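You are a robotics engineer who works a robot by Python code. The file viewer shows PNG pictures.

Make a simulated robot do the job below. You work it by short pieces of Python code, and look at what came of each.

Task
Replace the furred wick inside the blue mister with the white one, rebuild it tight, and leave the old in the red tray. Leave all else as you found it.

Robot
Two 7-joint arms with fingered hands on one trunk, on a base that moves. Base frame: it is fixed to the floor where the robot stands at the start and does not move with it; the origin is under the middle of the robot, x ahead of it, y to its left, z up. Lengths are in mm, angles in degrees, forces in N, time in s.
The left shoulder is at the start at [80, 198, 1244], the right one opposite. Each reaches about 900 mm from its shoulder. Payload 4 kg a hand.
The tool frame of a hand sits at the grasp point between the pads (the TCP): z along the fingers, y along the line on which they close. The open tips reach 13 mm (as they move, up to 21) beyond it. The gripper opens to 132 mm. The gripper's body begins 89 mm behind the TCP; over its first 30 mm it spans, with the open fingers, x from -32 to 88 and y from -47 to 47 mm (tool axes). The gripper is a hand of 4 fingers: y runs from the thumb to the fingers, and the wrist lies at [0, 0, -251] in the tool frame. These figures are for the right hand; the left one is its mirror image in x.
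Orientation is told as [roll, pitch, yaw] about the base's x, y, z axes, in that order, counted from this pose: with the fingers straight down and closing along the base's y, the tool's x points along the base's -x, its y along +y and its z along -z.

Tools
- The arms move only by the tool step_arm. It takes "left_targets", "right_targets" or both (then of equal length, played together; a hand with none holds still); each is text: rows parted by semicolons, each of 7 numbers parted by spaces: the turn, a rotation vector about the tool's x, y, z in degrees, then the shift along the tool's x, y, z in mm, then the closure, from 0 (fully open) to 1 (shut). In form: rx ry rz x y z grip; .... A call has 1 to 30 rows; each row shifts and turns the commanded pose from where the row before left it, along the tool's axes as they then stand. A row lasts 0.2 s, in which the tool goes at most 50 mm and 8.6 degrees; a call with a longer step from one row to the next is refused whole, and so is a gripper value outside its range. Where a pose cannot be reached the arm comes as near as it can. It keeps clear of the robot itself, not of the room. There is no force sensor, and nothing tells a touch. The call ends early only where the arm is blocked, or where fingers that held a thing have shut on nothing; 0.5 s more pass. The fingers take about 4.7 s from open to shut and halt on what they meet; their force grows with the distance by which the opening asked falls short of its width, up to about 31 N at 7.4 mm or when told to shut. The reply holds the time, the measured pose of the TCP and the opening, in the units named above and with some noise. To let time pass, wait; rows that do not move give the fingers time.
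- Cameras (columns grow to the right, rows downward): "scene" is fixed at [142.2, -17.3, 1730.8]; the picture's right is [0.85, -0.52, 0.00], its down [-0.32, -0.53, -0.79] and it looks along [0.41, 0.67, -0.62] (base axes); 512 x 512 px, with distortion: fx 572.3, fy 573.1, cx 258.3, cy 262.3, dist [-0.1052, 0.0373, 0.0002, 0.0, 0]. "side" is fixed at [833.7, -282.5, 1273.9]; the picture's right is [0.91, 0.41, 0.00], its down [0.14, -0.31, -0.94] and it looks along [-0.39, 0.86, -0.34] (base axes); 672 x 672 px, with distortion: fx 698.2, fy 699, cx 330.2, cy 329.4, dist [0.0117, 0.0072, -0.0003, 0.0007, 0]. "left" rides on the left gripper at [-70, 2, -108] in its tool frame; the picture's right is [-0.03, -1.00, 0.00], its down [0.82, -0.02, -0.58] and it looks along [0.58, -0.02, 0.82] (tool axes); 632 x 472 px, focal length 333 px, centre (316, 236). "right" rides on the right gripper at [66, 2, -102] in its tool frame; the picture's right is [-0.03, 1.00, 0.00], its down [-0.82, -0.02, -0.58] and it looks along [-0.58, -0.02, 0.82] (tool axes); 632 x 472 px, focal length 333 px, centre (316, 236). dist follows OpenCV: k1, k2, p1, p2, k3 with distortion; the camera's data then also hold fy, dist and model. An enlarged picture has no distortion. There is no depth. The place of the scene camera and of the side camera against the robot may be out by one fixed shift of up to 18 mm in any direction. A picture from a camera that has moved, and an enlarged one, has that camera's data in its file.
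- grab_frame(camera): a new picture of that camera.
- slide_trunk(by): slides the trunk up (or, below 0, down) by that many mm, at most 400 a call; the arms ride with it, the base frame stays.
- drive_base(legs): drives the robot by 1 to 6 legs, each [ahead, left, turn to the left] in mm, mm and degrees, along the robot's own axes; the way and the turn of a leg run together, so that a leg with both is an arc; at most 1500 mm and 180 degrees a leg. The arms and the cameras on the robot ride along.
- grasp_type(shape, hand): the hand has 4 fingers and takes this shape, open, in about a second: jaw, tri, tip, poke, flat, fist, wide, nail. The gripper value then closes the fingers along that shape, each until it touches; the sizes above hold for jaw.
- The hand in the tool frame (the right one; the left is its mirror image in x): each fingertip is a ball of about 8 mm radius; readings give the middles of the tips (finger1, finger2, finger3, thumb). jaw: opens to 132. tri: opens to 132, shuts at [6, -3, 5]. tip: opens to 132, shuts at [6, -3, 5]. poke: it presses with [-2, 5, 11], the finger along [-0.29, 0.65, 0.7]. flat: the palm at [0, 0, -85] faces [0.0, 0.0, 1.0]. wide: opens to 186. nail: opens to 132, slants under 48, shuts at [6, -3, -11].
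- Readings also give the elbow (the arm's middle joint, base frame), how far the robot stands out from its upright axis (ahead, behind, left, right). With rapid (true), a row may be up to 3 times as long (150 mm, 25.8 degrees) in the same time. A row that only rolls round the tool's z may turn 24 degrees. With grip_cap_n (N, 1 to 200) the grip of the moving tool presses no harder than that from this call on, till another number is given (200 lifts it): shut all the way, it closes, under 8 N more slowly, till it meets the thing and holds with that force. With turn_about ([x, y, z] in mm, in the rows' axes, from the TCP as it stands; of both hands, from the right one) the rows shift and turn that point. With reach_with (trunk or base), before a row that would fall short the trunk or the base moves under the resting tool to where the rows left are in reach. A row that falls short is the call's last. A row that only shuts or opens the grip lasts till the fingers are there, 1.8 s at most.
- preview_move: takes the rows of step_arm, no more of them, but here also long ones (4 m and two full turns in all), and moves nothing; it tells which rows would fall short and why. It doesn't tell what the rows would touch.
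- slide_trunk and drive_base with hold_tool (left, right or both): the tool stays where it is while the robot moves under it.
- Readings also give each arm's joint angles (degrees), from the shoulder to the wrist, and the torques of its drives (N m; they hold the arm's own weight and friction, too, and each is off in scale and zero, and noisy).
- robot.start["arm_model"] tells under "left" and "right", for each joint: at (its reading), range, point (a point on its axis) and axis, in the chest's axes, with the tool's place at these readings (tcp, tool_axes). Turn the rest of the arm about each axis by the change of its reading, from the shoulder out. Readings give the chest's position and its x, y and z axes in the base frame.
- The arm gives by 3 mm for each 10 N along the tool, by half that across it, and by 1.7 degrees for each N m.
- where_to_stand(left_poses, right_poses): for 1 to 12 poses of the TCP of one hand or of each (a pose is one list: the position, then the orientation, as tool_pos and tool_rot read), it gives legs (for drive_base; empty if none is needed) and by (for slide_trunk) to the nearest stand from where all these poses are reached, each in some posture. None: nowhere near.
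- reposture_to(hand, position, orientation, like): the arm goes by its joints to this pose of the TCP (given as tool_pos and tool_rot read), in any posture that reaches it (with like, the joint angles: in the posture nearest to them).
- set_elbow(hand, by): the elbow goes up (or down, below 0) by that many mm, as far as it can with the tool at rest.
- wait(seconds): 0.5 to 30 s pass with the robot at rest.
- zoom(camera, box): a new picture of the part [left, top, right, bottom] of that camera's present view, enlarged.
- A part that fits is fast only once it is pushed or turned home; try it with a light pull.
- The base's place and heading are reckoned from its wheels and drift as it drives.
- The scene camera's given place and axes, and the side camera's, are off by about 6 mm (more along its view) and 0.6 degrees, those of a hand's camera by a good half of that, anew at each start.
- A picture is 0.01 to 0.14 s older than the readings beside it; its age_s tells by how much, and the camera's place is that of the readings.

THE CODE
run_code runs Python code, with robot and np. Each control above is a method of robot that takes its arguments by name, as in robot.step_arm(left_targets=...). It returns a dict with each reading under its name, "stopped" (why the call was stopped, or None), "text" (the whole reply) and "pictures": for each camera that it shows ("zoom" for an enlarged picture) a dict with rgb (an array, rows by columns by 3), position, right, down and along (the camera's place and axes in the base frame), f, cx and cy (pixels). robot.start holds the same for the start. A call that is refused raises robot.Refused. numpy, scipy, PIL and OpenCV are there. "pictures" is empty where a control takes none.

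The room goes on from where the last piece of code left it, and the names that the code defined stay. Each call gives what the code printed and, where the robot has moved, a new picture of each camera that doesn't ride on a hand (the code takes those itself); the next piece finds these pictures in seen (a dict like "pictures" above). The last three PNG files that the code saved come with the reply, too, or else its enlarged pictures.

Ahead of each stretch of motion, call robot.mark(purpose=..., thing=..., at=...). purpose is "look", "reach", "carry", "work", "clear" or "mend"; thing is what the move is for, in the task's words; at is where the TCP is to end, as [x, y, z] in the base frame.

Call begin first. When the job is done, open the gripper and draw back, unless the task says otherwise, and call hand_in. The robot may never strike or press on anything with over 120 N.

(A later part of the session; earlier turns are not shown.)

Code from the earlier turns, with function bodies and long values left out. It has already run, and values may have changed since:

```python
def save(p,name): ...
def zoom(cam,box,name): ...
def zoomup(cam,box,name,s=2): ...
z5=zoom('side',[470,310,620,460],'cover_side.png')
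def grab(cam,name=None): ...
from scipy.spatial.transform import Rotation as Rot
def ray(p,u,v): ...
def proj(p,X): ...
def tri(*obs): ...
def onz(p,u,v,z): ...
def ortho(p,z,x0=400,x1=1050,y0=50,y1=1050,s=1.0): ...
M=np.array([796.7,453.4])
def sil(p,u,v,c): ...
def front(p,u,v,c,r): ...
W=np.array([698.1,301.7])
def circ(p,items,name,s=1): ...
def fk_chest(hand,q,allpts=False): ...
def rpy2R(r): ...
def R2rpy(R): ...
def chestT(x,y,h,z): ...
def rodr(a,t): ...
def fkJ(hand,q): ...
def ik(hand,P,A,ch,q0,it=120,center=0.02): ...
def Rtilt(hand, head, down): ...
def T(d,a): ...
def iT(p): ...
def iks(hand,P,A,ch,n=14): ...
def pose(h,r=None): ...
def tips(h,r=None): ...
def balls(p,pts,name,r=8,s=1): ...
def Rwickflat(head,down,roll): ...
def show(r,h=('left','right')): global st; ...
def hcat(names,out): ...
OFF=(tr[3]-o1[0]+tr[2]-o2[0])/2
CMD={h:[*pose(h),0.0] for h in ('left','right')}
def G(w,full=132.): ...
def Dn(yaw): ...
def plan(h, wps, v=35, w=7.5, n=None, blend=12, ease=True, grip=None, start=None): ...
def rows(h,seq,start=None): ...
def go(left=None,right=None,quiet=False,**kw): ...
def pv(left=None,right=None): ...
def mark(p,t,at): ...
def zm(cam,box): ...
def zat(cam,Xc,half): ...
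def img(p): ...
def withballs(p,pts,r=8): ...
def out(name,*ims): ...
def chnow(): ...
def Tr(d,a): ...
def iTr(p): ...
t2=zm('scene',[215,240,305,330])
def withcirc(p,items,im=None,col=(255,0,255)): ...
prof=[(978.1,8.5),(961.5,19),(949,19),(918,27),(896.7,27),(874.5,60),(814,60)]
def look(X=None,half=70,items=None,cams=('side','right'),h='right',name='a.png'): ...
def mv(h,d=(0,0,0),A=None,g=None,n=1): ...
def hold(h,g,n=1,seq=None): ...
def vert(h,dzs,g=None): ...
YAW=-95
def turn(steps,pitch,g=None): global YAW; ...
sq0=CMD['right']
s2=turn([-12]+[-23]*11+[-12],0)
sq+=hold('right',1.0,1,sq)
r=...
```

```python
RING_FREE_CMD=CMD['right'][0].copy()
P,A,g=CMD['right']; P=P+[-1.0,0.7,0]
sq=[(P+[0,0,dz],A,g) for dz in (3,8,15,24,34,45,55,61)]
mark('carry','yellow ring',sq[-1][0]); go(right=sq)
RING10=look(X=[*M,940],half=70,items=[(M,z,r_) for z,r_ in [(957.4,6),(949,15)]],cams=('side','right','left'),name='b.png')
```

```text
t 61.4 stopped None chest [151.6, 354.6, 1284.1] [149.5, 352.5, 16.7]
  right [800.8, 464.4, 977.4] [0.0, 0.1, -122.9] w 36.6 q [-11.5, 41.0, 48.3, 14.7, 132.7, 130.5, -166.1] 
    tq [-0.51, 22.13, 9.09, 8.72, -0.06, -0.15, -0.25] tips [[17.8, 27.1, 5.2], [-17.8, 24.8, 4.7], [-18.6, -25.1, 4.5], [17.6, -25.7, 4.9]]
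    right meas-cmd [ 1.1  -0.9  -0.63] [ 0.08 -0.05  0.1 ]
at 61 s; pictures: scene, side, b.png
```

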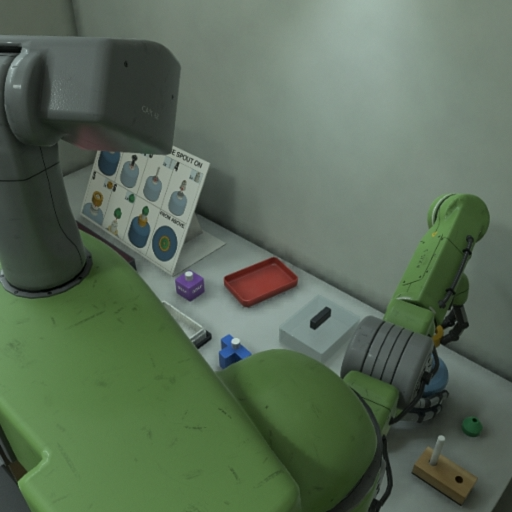

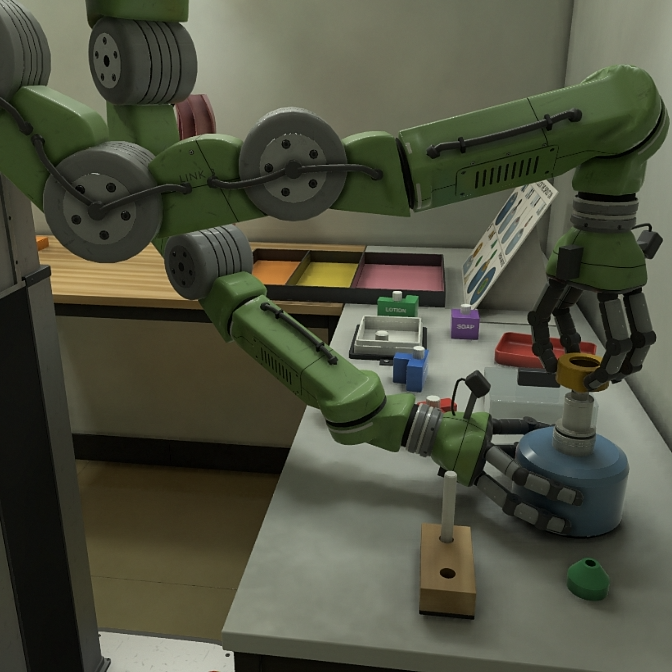

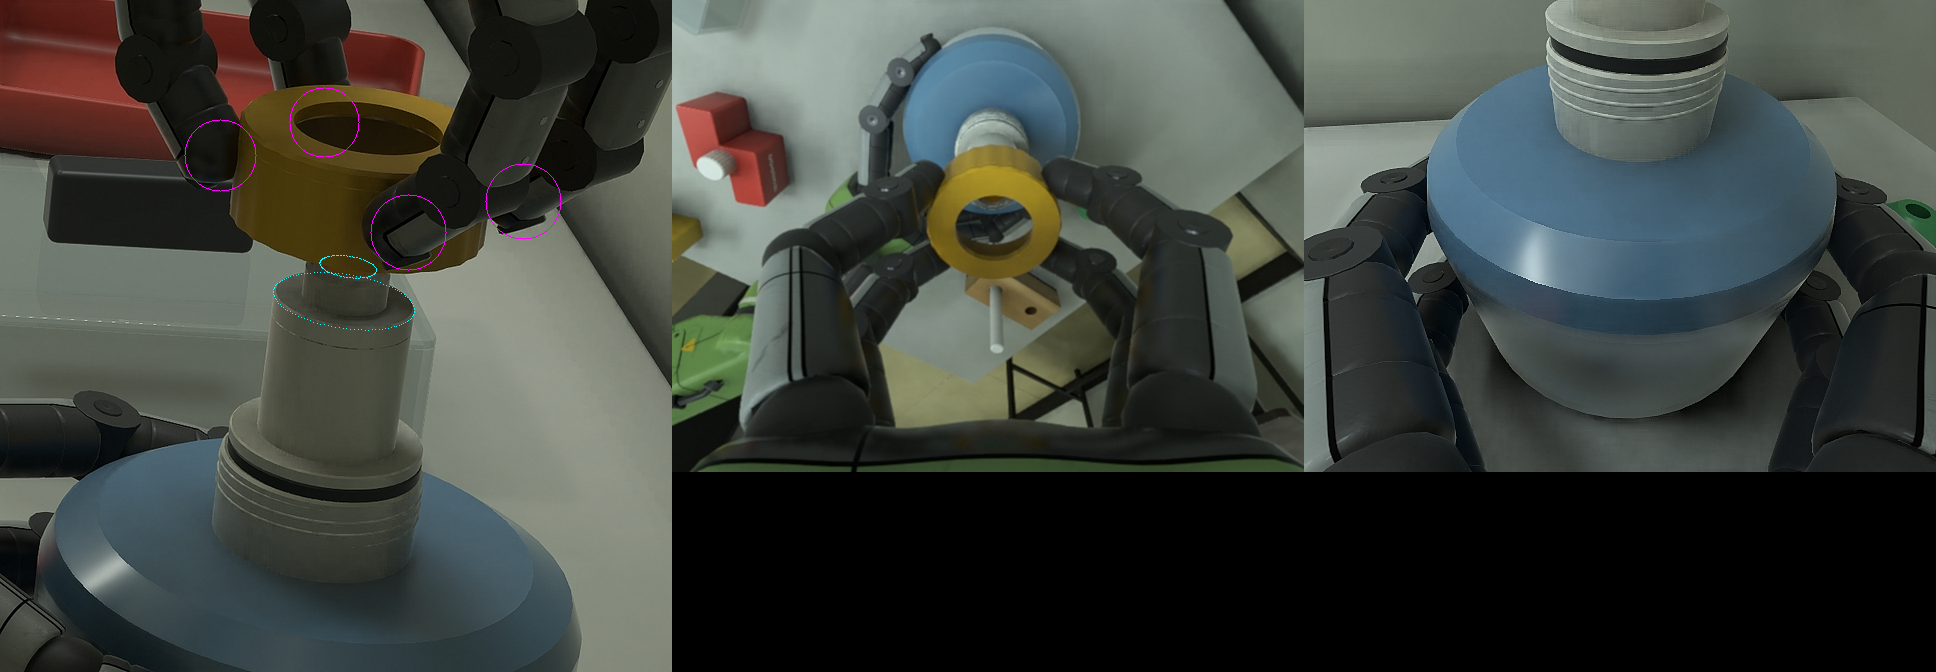

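```python
p=RING10['side']; print('ring bottom',front(p,352,264,M+[0.5,0],27),'flange top',front(p,318,480,M,21),'holder top',front(p,317,490,M,21),'neck top',front(p,316,502,M,21),sil(p,229,425,M),sil(p,423,455,M))
RP=Tr(88,108)
sq=plan('right',[([778,385,978],Dn(222)),([690,295,962],Dn(205)),([*(RP+[8,2]),925],Dn(197)),([*RP,860],None),([*RP,826],None)],v=32)
sq+=[(np.array([*RP,z]),Dn(197),1.0) for z in (822.5,820.5)]
r=pv(right=sq)
if 'every row is in reach' in r['text']:
    mark('carry','yellow ring',sq[-1][0]); go(right=sq,grip_cap_n=12); YAW=197
    L=look(items=[(RP-OFF[:2]-1,811,27)],cams=('side','right'))
```

```text
ring bottom 969.7 flange top 914.1 holder top 911.6 neck top 908.6 (-20.9, 914.0) (21.2, 914.4)
16 rows: every row is in reach
right fingertips at the last pose, as now bent (base frame): [[623.0, 248.0, 814.0], [588.0, 239.0, 814.0], [573.0, 287.0, 814.0], [607.0, 298.0, 814.0]]
t 65.1 stopped None chest [149.6, 352.7, 1280.6] [149.5, 352.5, 16.7]
  right [597.3, 267.9, 818.9] [-0.1, -0.2, -163.3] w 37.6 q [2.3, -37.3, 70.8, 71.4, 131.1, 132.9, -141.3] 
    tq [-0.45, 6.87, 8.03, 8.3, -0.09, -0.16, -0.27] tips [[17.8, 27.1, 5.2], [-18.2, 25.5, 4.8], [-18.1, -25.9, 4.0], [18.7, -27.1, 5.0]]
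    right meas-cmd [-1.87 -1.53 -1.6 ] [ 0.04  0.22 -0.3 ]
at 65 s; pictures: scene, side, a.png
```

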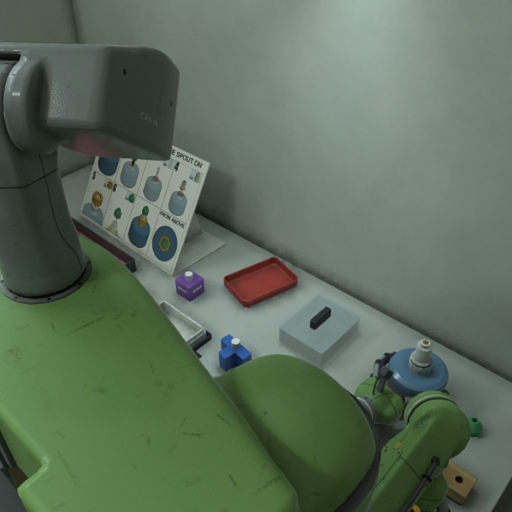

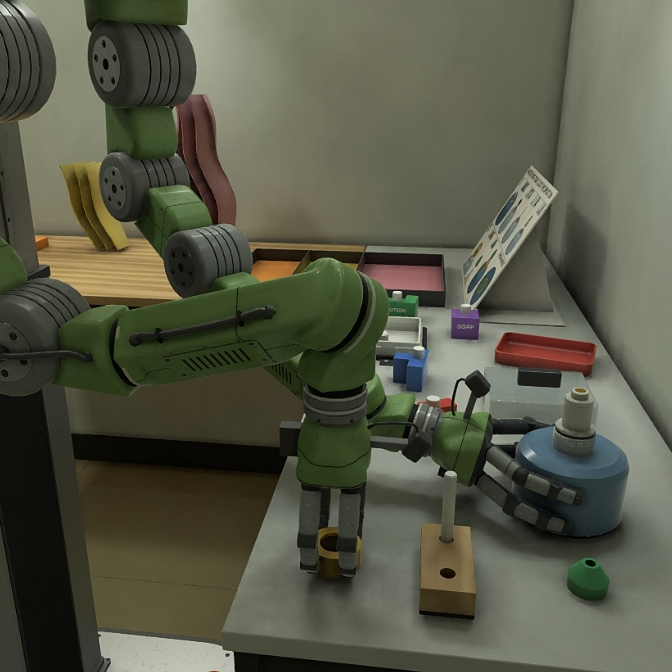

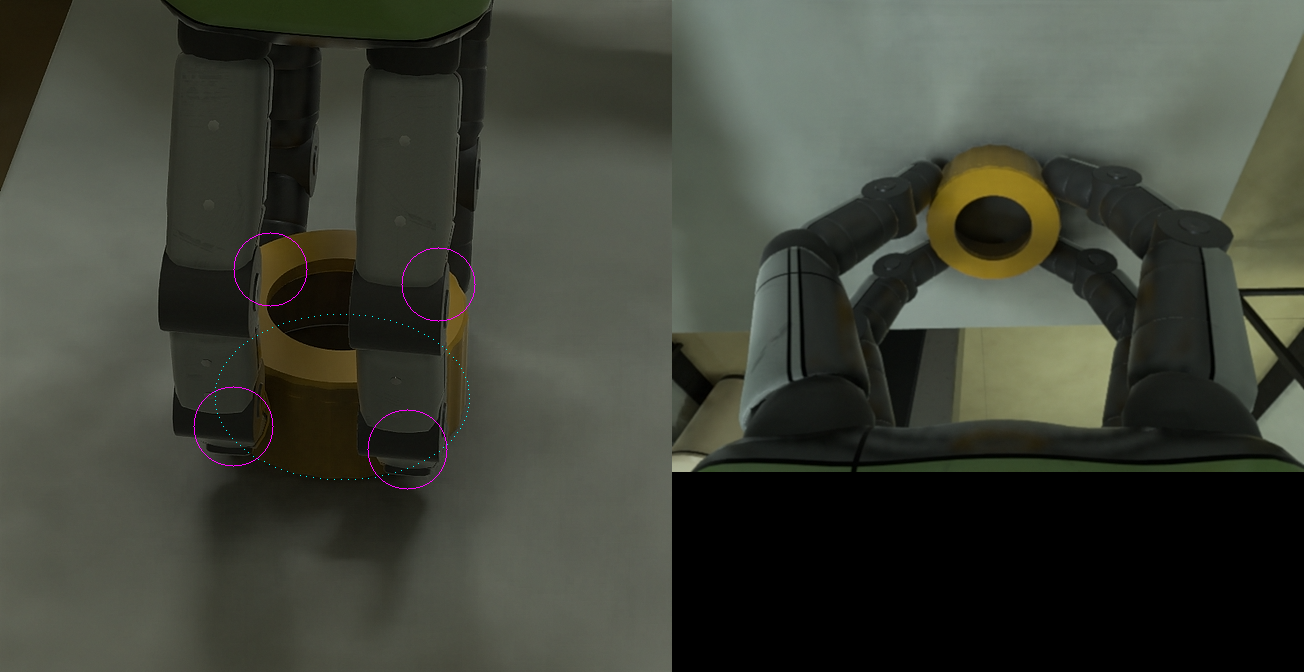

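```python
m_sc2=zat('scene',[*M,925],43)
sq=vert('right',[-0.8]); sq+=hold('right',G(54),1,sq); go(right=sq); RING_PARK=[CMD['right'][0].copy(),197]
L_ringpark=look(items=[(RP-OFF[:2]-1,811,27)],cams=('side','right'),name='b.png')
MC=np.array([800.0,465.0])
sq=plan('right',[([*RP,870],None),([*(RP+[12,4]),935],None),([690,300,966],None),([775,385,978],None),([*(MC+[-3,-10]),978],None),([*MC,955],None),([*MC,936.5],None)],v=34,grip=G(32))
sq=[(P,A,G(54) if i<2 else g) for i,(P,A,g) in enumerate(sq)]
r=pv(right=sq)
if 'every row is in reach' in r['text']:
    mark('reach','chimney over the wick',sq[-1][0]); go(right=sq)
    L=look(X=[*M,935],half=60,items=[(M,938,15)],cams=('side','right','left'))
```

```text
t 66.6 stopped None chest [149.6, 352.7, 1280.6] [149.5, 352.5, 16.8]
  right [597.3, 268.0, 819.0] [-0.1, -0.2, -163.3] w 53.5 q [2.3, -37.3, 70.9, 71.4, 131.1, 132.9, -141.3] 
    tq [-0.25, 6.6, 8.05, 8.53, -0.1, -0.16, -0.18] tips [[18.4, 34.4, 4.4], [-18.1, 34.2, 4.8], [-18.1, -34.5, 4.4], [19.7, -35.0, 5.0]]
    right meas-cmd [-1.87 -1.43 -0.7 ] [ 0.04  0.22 -0.3 ]
15 rows: every row is in reach
right fingertips at the last pose, as now bent (base frame): [[826.0, 435.0, 931.0], [791.0, 426.0, 930.0], [771.0, 492.0, 931.0], [806.0, 502.0, 931.0]]
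t 70.1 stopped None chest [153.3, 351.6, 1288.7] [149.5, 352.5, 16.8]
  right [797.1, 463.6, 936.3] [-0.1, -0.3, -163.3] w 32.2 q [-11.5, 38.9, 40.2, 22.9, 134.3, 127.9, -124.3] 
    tq [-0.31, 22.01, 9.43, 9.01, -0.02, -0.26, -0.22] tips [[18.8, 23.3, 5.8], [-18.9, 24.6, 4.4], [-18.5, -22.9, 5.2], [18.7, -23.5, 4.4]]
    right meas-cmd [-2.9 -1.4 -0.2] [ 0.01  0.32 -0.3 ]
at 70 s; pictures: scene, side, b.png, a.png
```

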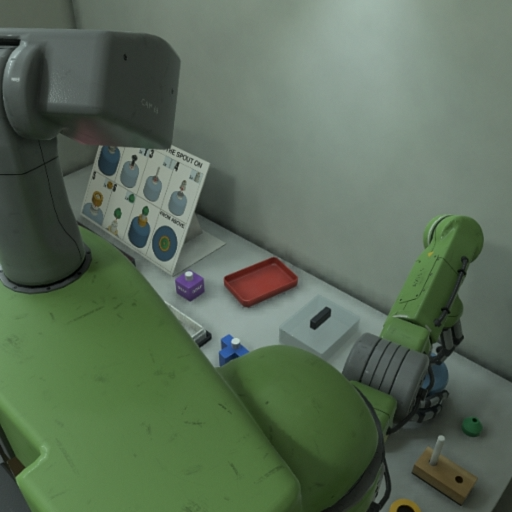

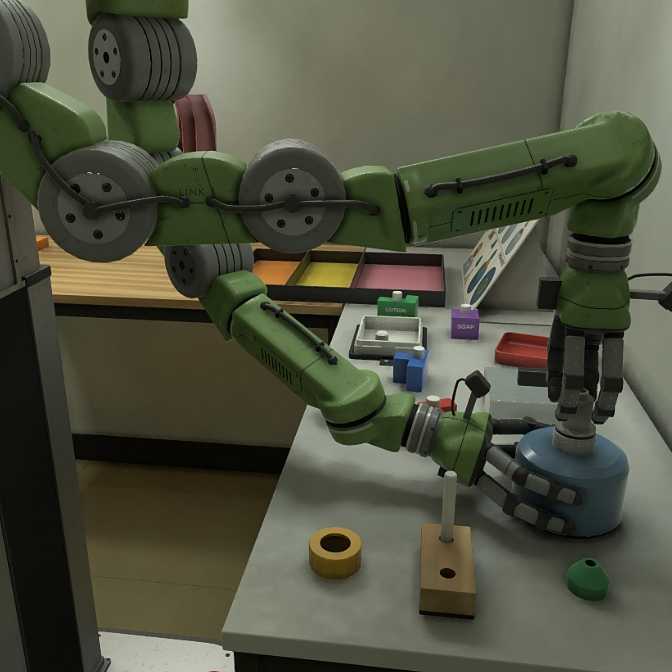

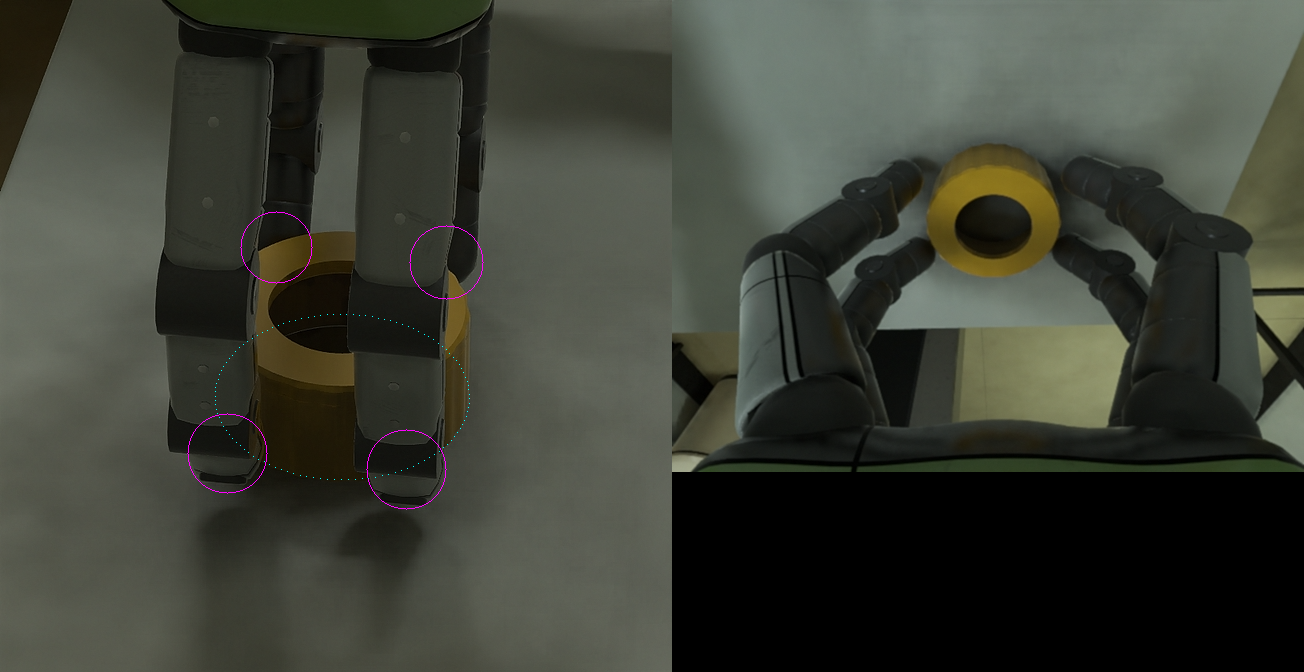

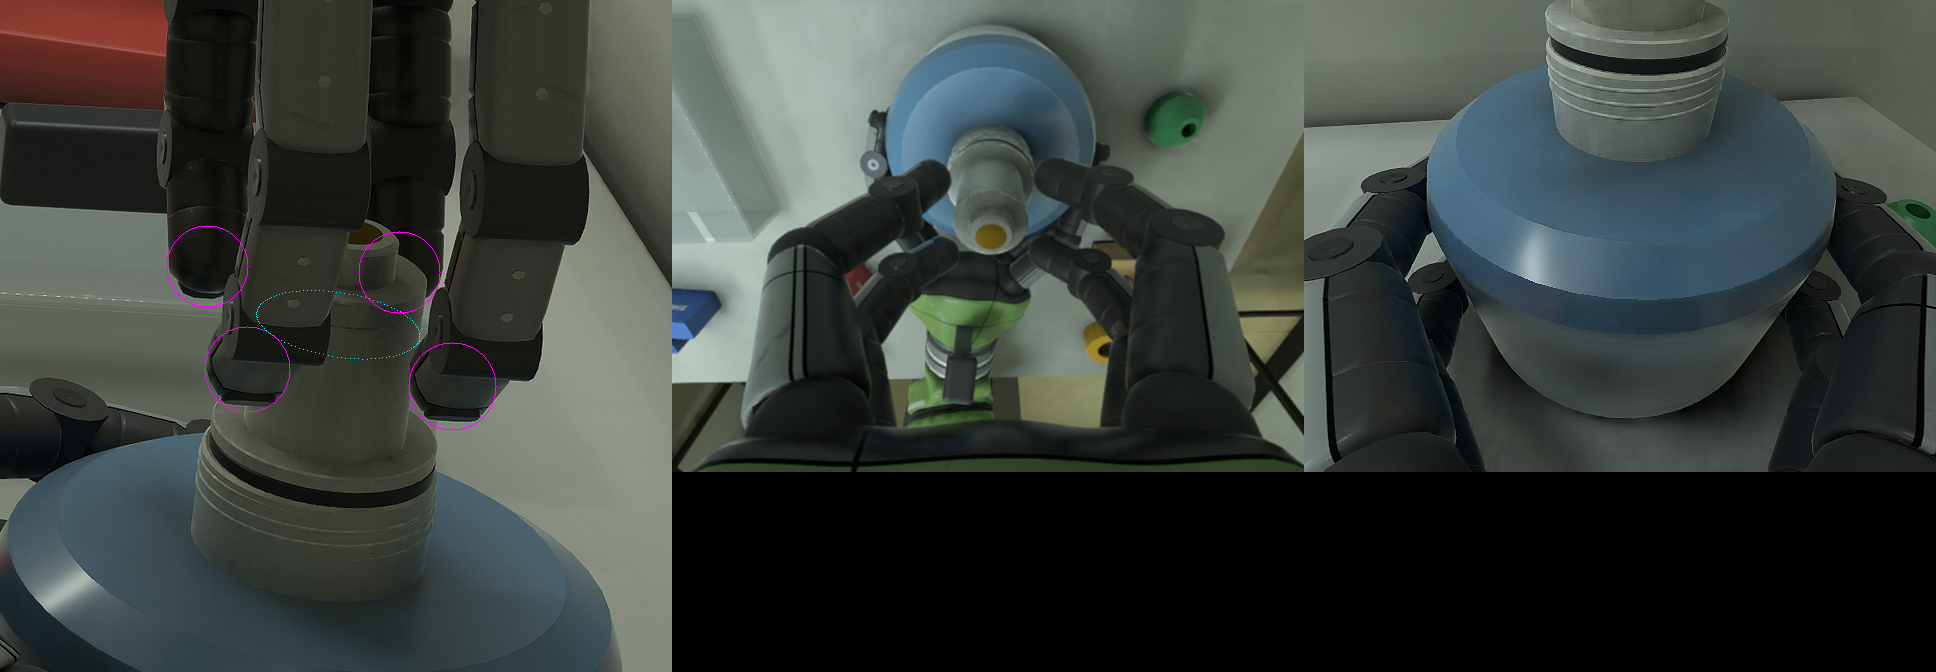

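```python
L_ch0=L
sq=mv('right',(1.0,0.7,0),g=G(24)); sq+=hold('right',1.0,1,sq)
go(right=sq,grip_cap_n=5)
L_ch1=look(X=[*M,935],half=60,items=[(M,938,15)],cams=('side','right','left'))
```

```text
t 71.9 stopped None chest [153.3, 351.7, 1288.7] [149.5, 352.5, 16.7]
  right [798.8, 463.2, 936.2] [-0.1, -0.2, -163.3] w 6.7 q [-11.4, 39.2, 39.7, 23.0, 134.6, 127.5, -124.1] 
    tq [-0.36, 22.04, 9.51, 8.97, -0.19, -0.19, -0.17] tips [[18.4, 8.5, 3.9], [-18.4, 9.4, 4.1], [-18.8, -9.7, 5.3], [18.8, -10.3, 3.4]]
    right meas-cmd [-2.2 -2.5 -0.3] [ 0.04  0.22 -0.3 ]
at 72 s; pictures: scene, side, a.png
```

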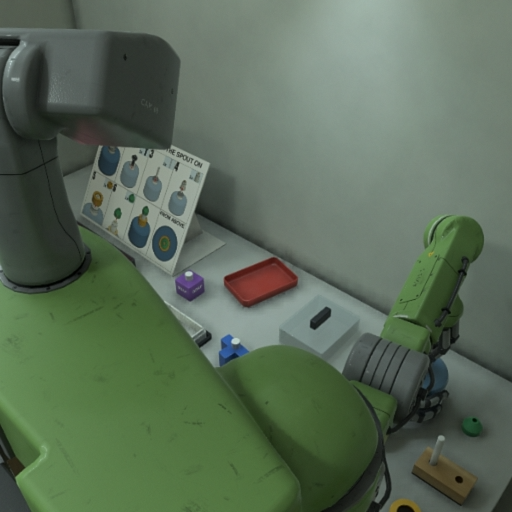

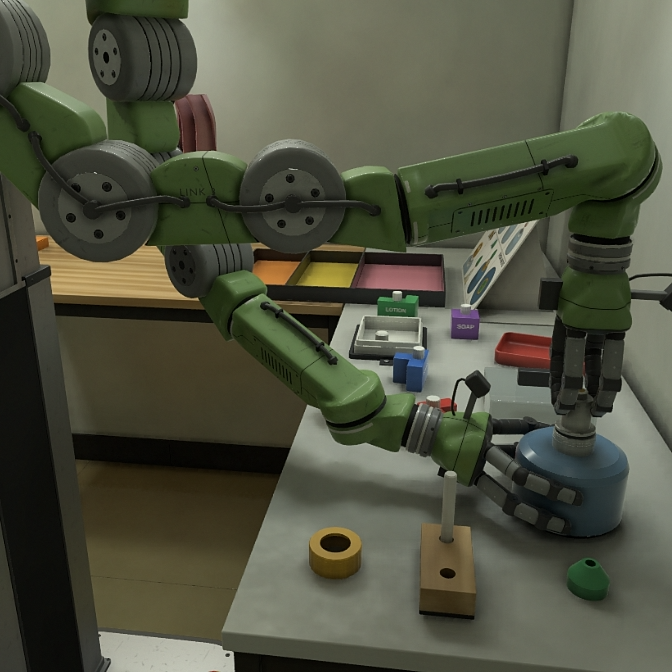

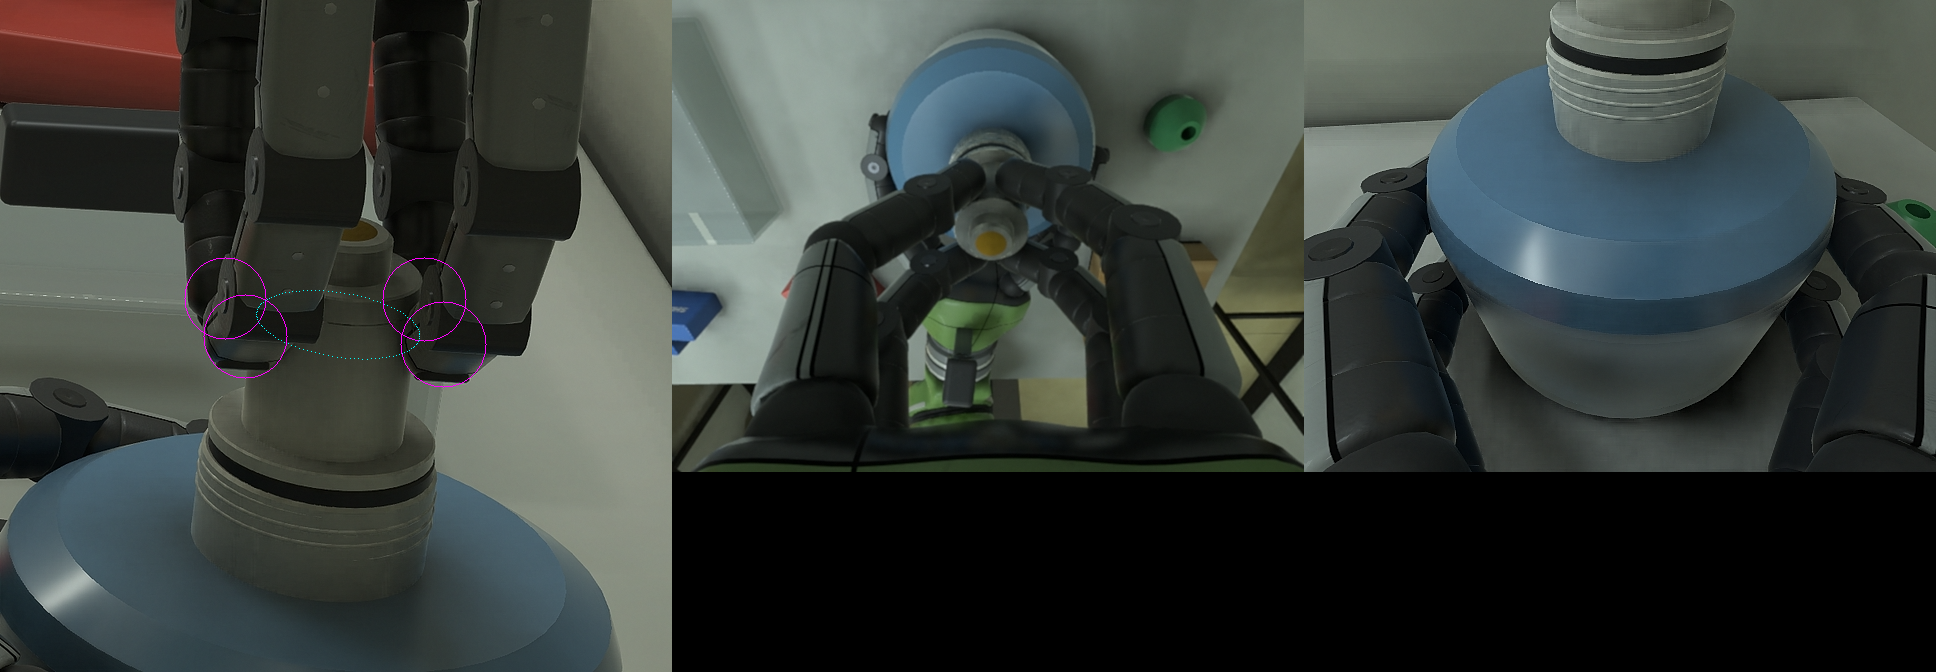

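```python
P,A,g=CMD['right']; P=P+[0.4,1.0,0]; CH_SEAT=P.copy()
sq=[(P+[0,0,dz],A,g) for dz in (2,6,12,20,29,38,46,52)]
mark('carry','chimney',sq[-1][0]); go(right=sq)
L_ch2=look(X=[*M,945],half=60,items=[(M,911.6,21),(M,911.6+52,21)],cams=('side','right','left'))
```

```text
t 73.9 stopped None chest [153.2, 351.8, 1288.7] [149.5, 352.5, 16.7]
  right [801.8, 466.6, 988.3] [-0.1, -0.2, -163.2] w 6.7 q [-11.6, 42.5, 44.7, 18.7, 130.2, 134.2, -128.4] 
    tq [-0.25, 22.78, 9.17, 8.2, -0.08, -0.21, -0.14] tips [[18.1, 9.4, 4.9], [-18.4, 9.4, 4.1], [-18.8, -9.7, 5.3], [18.8, -10.3, 3.4]]
    right meas-cmd [ 0.4 -0.1 -0.2] [ 0.04  0.22 -0.2 ]
at 74 s; pictures: scene, side, a.png
```

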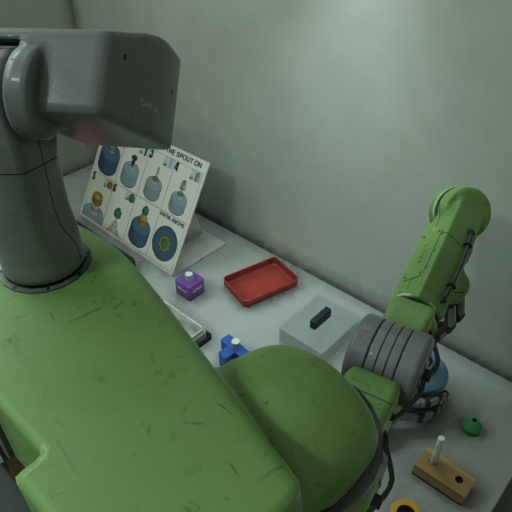

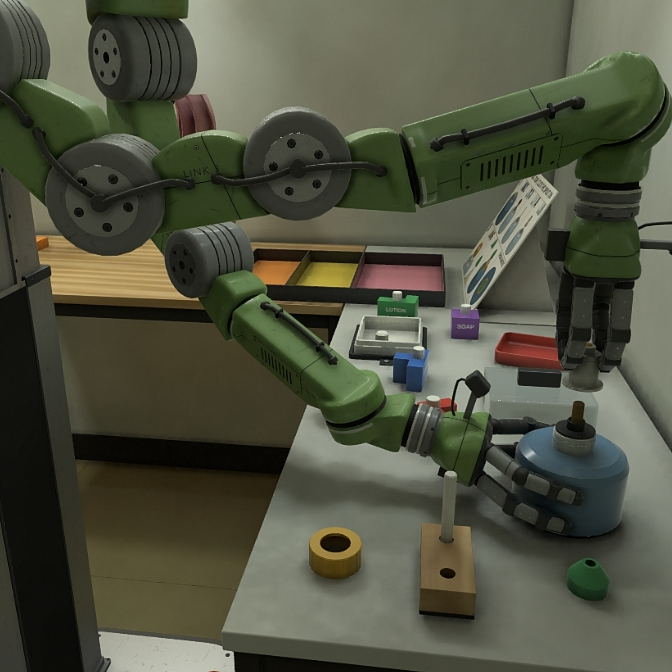

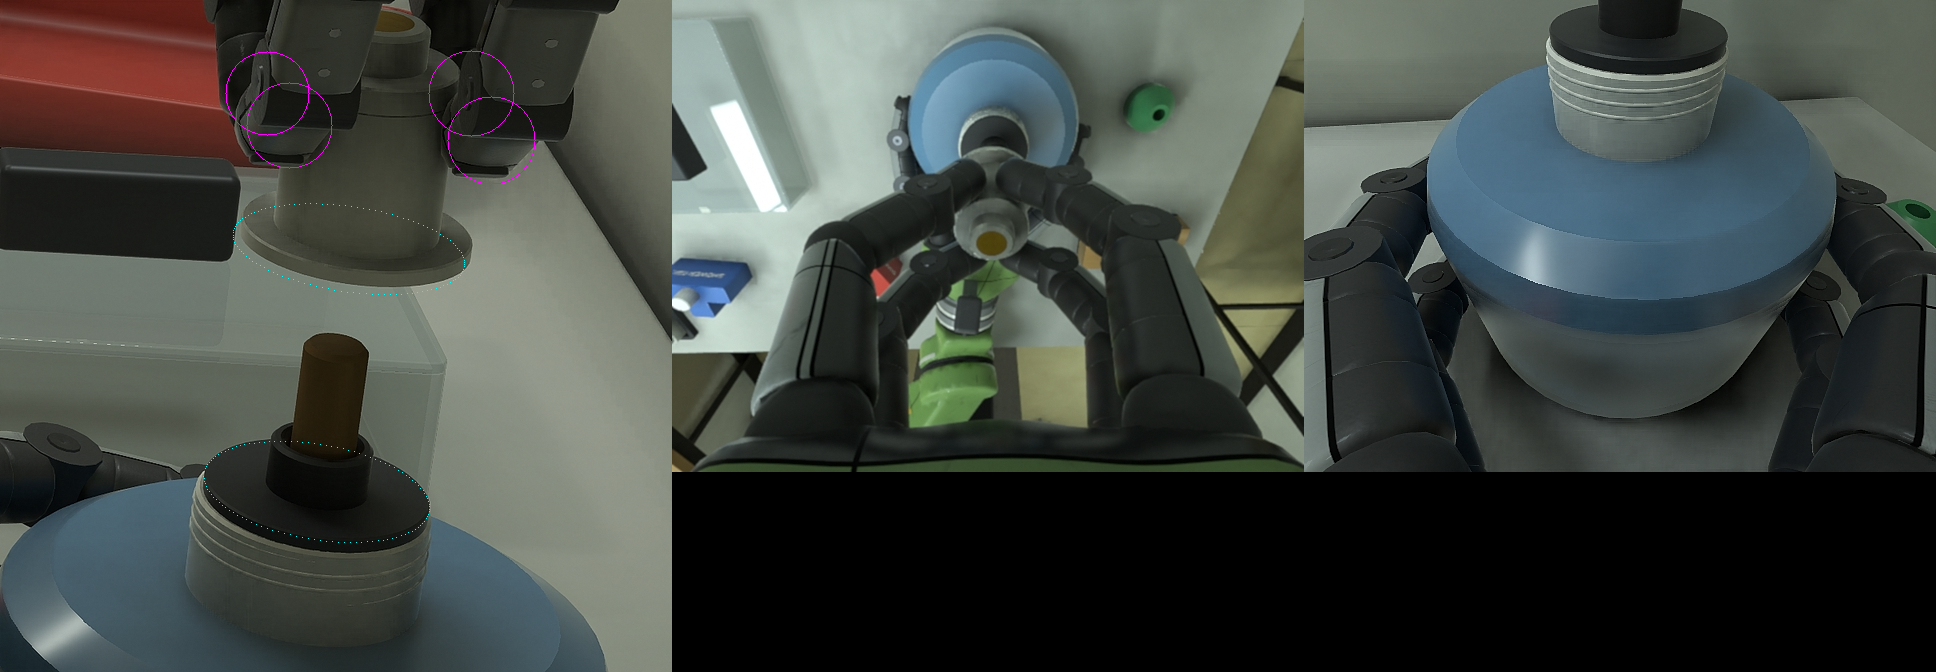

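```python
CP=Tr(270,72)
sq=plan('right',[([798,425,988],None),([*(CP+[3,25]),945],None),([*CP,885],None),([*CP,842],None)],v=30)
sq+=[(np.array([*CP,z]),Dn(197),1.0) for z in (837.5,835)]
r=pv(right=sq)
if 'every row is in reach' in r['text']:
    mark('carry','chimney',sq[-1][0]); go(right=sq)
    L=look(items=[(CP-OFF[:2]-1,811,21)],cams=('side','right'))
    w_sc=zat('scene',[*M,925],43); w_sd=zat('side',[*M,925],56); out('b.png',w_sd,w_sc)
```

```text
13 rows: every row is in reach
right fingertips at the last pose, as now bent (base frame): [[802.0, 283.0, 829.0], [768.0, 273.0, 830.0], [762.0, 291.0, 829.0], [797.0, 301.0, 830.0]]
t 76.8 stopped None chest [152.9, 351.2, 1288.7] [149.5, 352.5, 16.7]
  right [782.2, 285.8, 832.5] [-0.2, -0.2, -163.3] w 6.5 q [5.5, 11.6, 53.2, 31.9, 139.5, 119.4, -136.2] 
    tq [-0.01, 16.21, 8.84, 8.43, -0.14, -0.39, -0.23] tips [[18.1, 9.4, 4.9], [-18.4, 9.3, 5.3], [-18.1, -8.9, 5.1], [18.8, -10.3, 3.4]]
    right meas-cmd [-1.57 -2.22 -2.5 ] [ 0.13  0.25 -0.3 ]
at 77 s; pictures: scene, side, a.png, b.png
```

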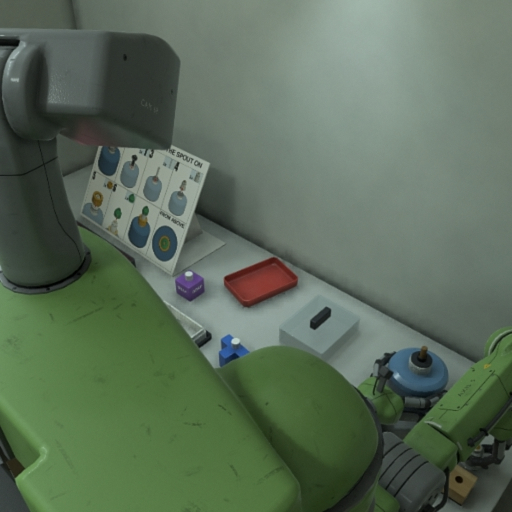

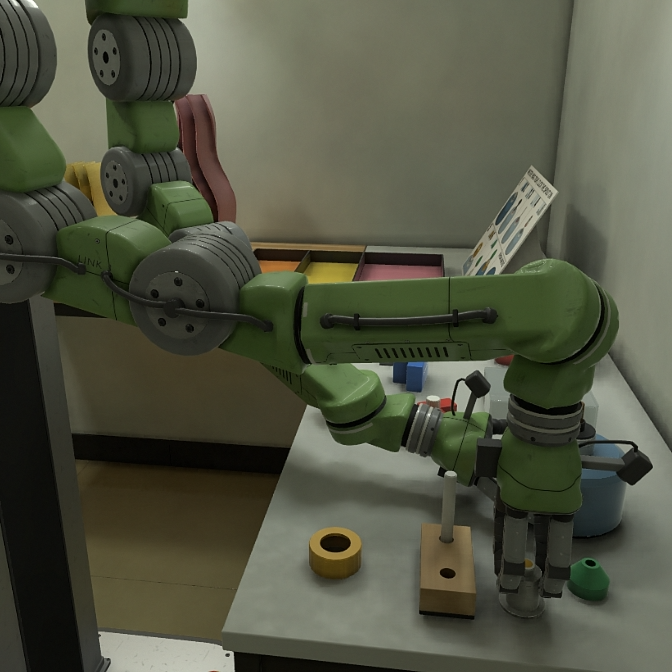

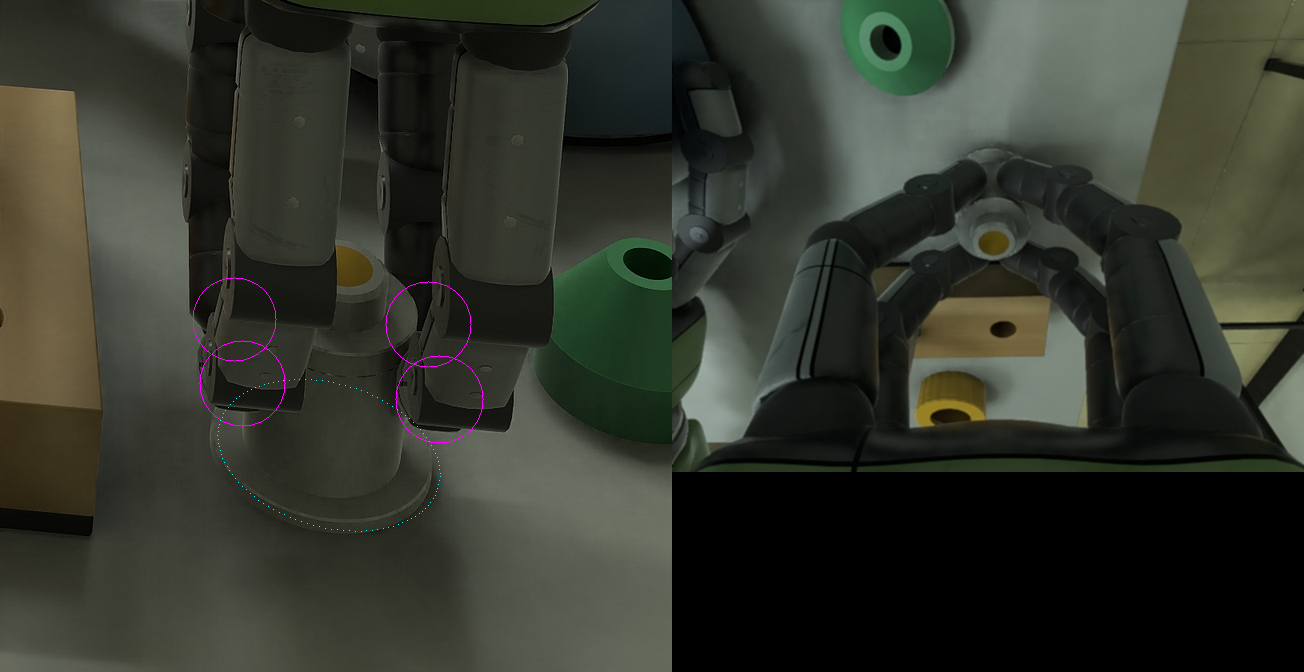

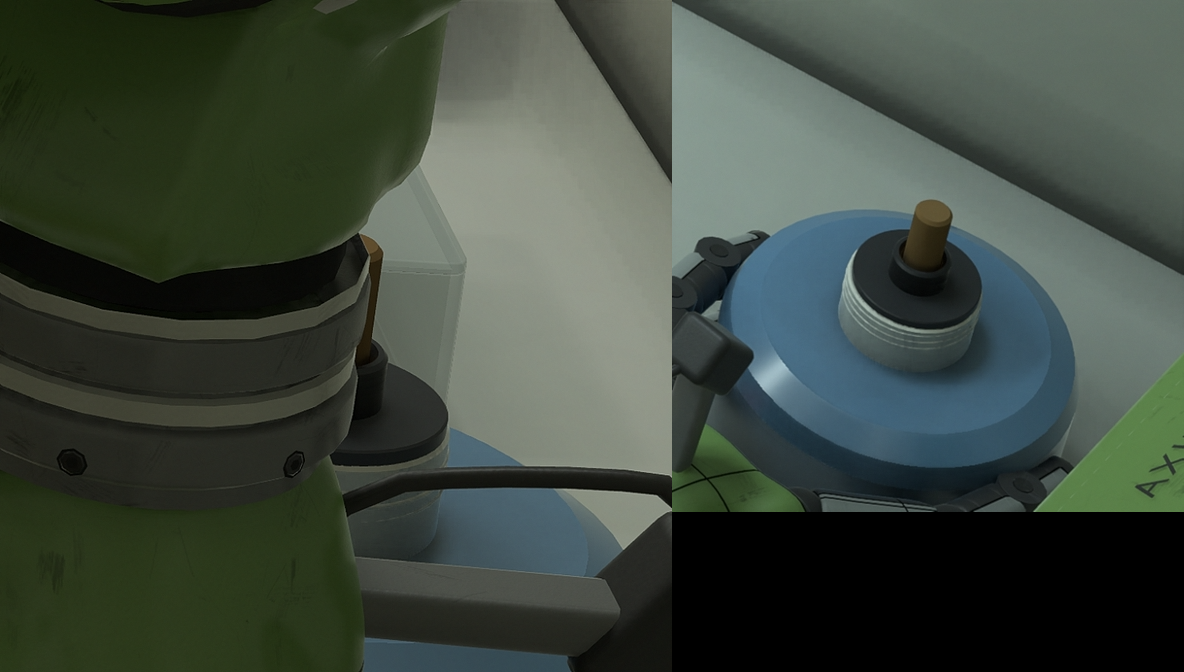

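```python
p=L_ch2['side']
OW=tri((p,336,344),(w_sc,262,212)); print('old wick top',OW)
BOSS=tri((p,322,442),(w_sc,250,258)); print('boss top',BOSS, sil(p,270,437,M),sil(p,373,450,M),sil(p,280,438,M),sil(p,363,448,M))
for a_,b_ in [((113,183),(172,346)),((162,100),(52,211)),((563,150),(335,97)),((547,245),(469,222))]: print(tri((z5,*a_),(t2,*b_)))
for uv in [(100,186),(280,113),(380,125),(450,188),(400,257),(250,321),(130,314),(70,242)]: print(onz(t2,*uv,833))
def Rtray(head,pitch,lean):
    A=Rwickflat(head,pitch,180); ax=np.array([np.cos(np.radians(head)),np.sin(np.radians(head)),0])
    return Rot.from_rotvec(ax*np.radians(lean)).as_matrix()@A
ch=chnow()
for pitch,lean in [(90,0),(85,0),(85,12),(80,12),(80,0)]:
    A=Rtray(1,pitch,lean)
    print(pitch,lean,A[:,2],[(q.round().tolist()) for q,pts in iks('left',[672,912,822],A,ch,10)])
```

```text
old wick top (array([797.11, 453.6 , 943.37]), [0.26, 0.26])
boss top (array([796.8 , 453.36, 922.15]), [0.03, 0.03]) (-9.5, 921.5) (9.5, 922.2) (-7.7, 921.6) (7.6, 922.3)
(array([633.49, 848.53, 835.4 ]), [1.12, 1.12])
(array([632.62, 950.03, 835.6 ]), [1.55, 1.55])
(array([785.66, 960.9 , 832.2 ]), [0.83, 0.83])
(array([788.39, 857.14, 831.39]), [1.21, 1.21])
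[661.8  958.76 833.  ]
[756.61 962.05 833.  ]
[790.28 931.26 833.  ]
[791.94 877.88 833.  ]
[747.54 850.38 833.  ]
[671.5  848.56 833.  ]
[631.01 878.38 833.  ]
[632.18 932.26 833.  ]
90 0 [ 0.  0. -1.] []
85 0 [ 0.09  0.   -1.  ] [[19.0, 52.0, 4.0, 33.0, 34.0, -101.0, -94.0]]
85 12 [ 0.08  0.21 -0.97] [[15.0, 40.0, 10.0, 45.0, 24.0, -101.0, -90.0], [15.0, 42.0, 3.0, 50.0, 140.0, 103.0, 27.0]]
80 12 [ 0.17  0.21 -0.96] [[16.0, 36.0, 6.0, 56.0, 144.0, 101.0, 26.0], [16.0, 35.0, 10.0, 53.0, 26.0, -100.0, -92.0]]
80 0 [ 0.17  0.   -0.98] [[21.0, 44.0, 8.0, 41.0, 38.0, -102.0, -95.0]]
at 77 s; pictures: none, as the robot has not moved
```

```python
CH_PARK=[CMD['right'][0].copy(),197]
OFFL=OFF+np.array([0.6,0.4,-1.7])
AW=Rtilt('left',7,7); PW=np.array([797.1,453.6,935])+OFFL-AW@[18,0,4.5]
AR=Dn(197); PN=np.array([698.0,301.8,906.5])+OFF+[1.5,1.5,0.5]-AR@[-18,0,4.5]
print(PW,PN)
sl=hold('left',0.0,4)+plan('left',[(CMD['left'][0]+[-4,0,55],None),(PW,AW)],v=14,grip=0.0)
sl=[(P,A,0.0 if P[2]<893 else G(30)) for P,A,g in sl]
sr=hold('right',G(30),4)+plan('right',[([*CP,880],None),([*(CP+[-20,10]),925],None),(PN+[5,-2,28],None),(PN,None)],v=20,grip=G(30))
n=max(len(sl),len(sr)); sl+=[sl[-1]]*(n-len(sl)); sr+=[sr[-1]]*(n-len(sr))
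# first row opens both hands and lasts till they are open
sl=sl[3:];sr=sr[3:]
r=pv(left=sl,right=sr)
if r['text'].count('every row is in reach')>=1 and 'short' not in r['text']:
    mark('reach','furred wick (left hand), white wick (right hand)',PW); go(left=sl,right=sr)
    L=look(X=[*M,935],half=60,cams=('side','left','scene'),h='left')
    L2=look(X=[*W,905],half=60,cams=('side','right'),name='b.png')
```

```text
[798.11 464.29 944.78] [719.38 319.13 904.57]
11 rows: every row is in reach
left fingertips at the last pose, as now bent (base frame): [[799.0, 528.0, 962.0], [794.0, 527.0, 926.0], [810.0, 401.0, 926.0], [814.0, 402.0, 962.0]]
right fingertips at the last pose, as now bent (base frame): [[738.0, 314.0, 898.0], [703.0, 304.0, 898.0], [698.0, 321.0, 898.0], [733.0, 333.0, 899.0]]
t 80.3 stopped None chest [151.2, 353.2, 1287.6] [149.5, 352.5, 16.7]
  left [798.2, 464.0, 944.3] [-1.7, -82.9, 8.6] w 39.9 q [-35.7, -17.5, 71.8, 26.6, 79.6, 29.6, -0.8] 
    tq [-0.83, 9.51, 12.82, 6.9, -0.53, 0.01, 0.09] tips [[-18.0, 24.9, 4.9], [18.1, 25.5, 4.7], [18.2, -25.1, 4.9], [-17.7, -31.4, 5.4]]
  right [717.5, 316.2, 902.9] [-0.2, 0.0, -163.2] w 31.6 q [0.1, -7.0, 76.9, 37.7, 128.1, 137.1, -142.1] 
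    tq [-0.3, 13.52, 9.37, 8.52, -0.09, -0.2, -0.22] tips [[18.4, 22.9, 5.3], [-18.3, 23.0, 5.6], [-17.7, -23.2, 5.3], [19.6, -22.8, 4.4]]
    left meas-cmd [ 0.09 -0.29 -0.48] [-0.22  0.07 -0.09]
    right meas-cmd [-1.88 -2.93 -1.67] [ 0.19  0.06 -0.2 ]
at 80 s; pictures: scene, side, a.png, b.png
```

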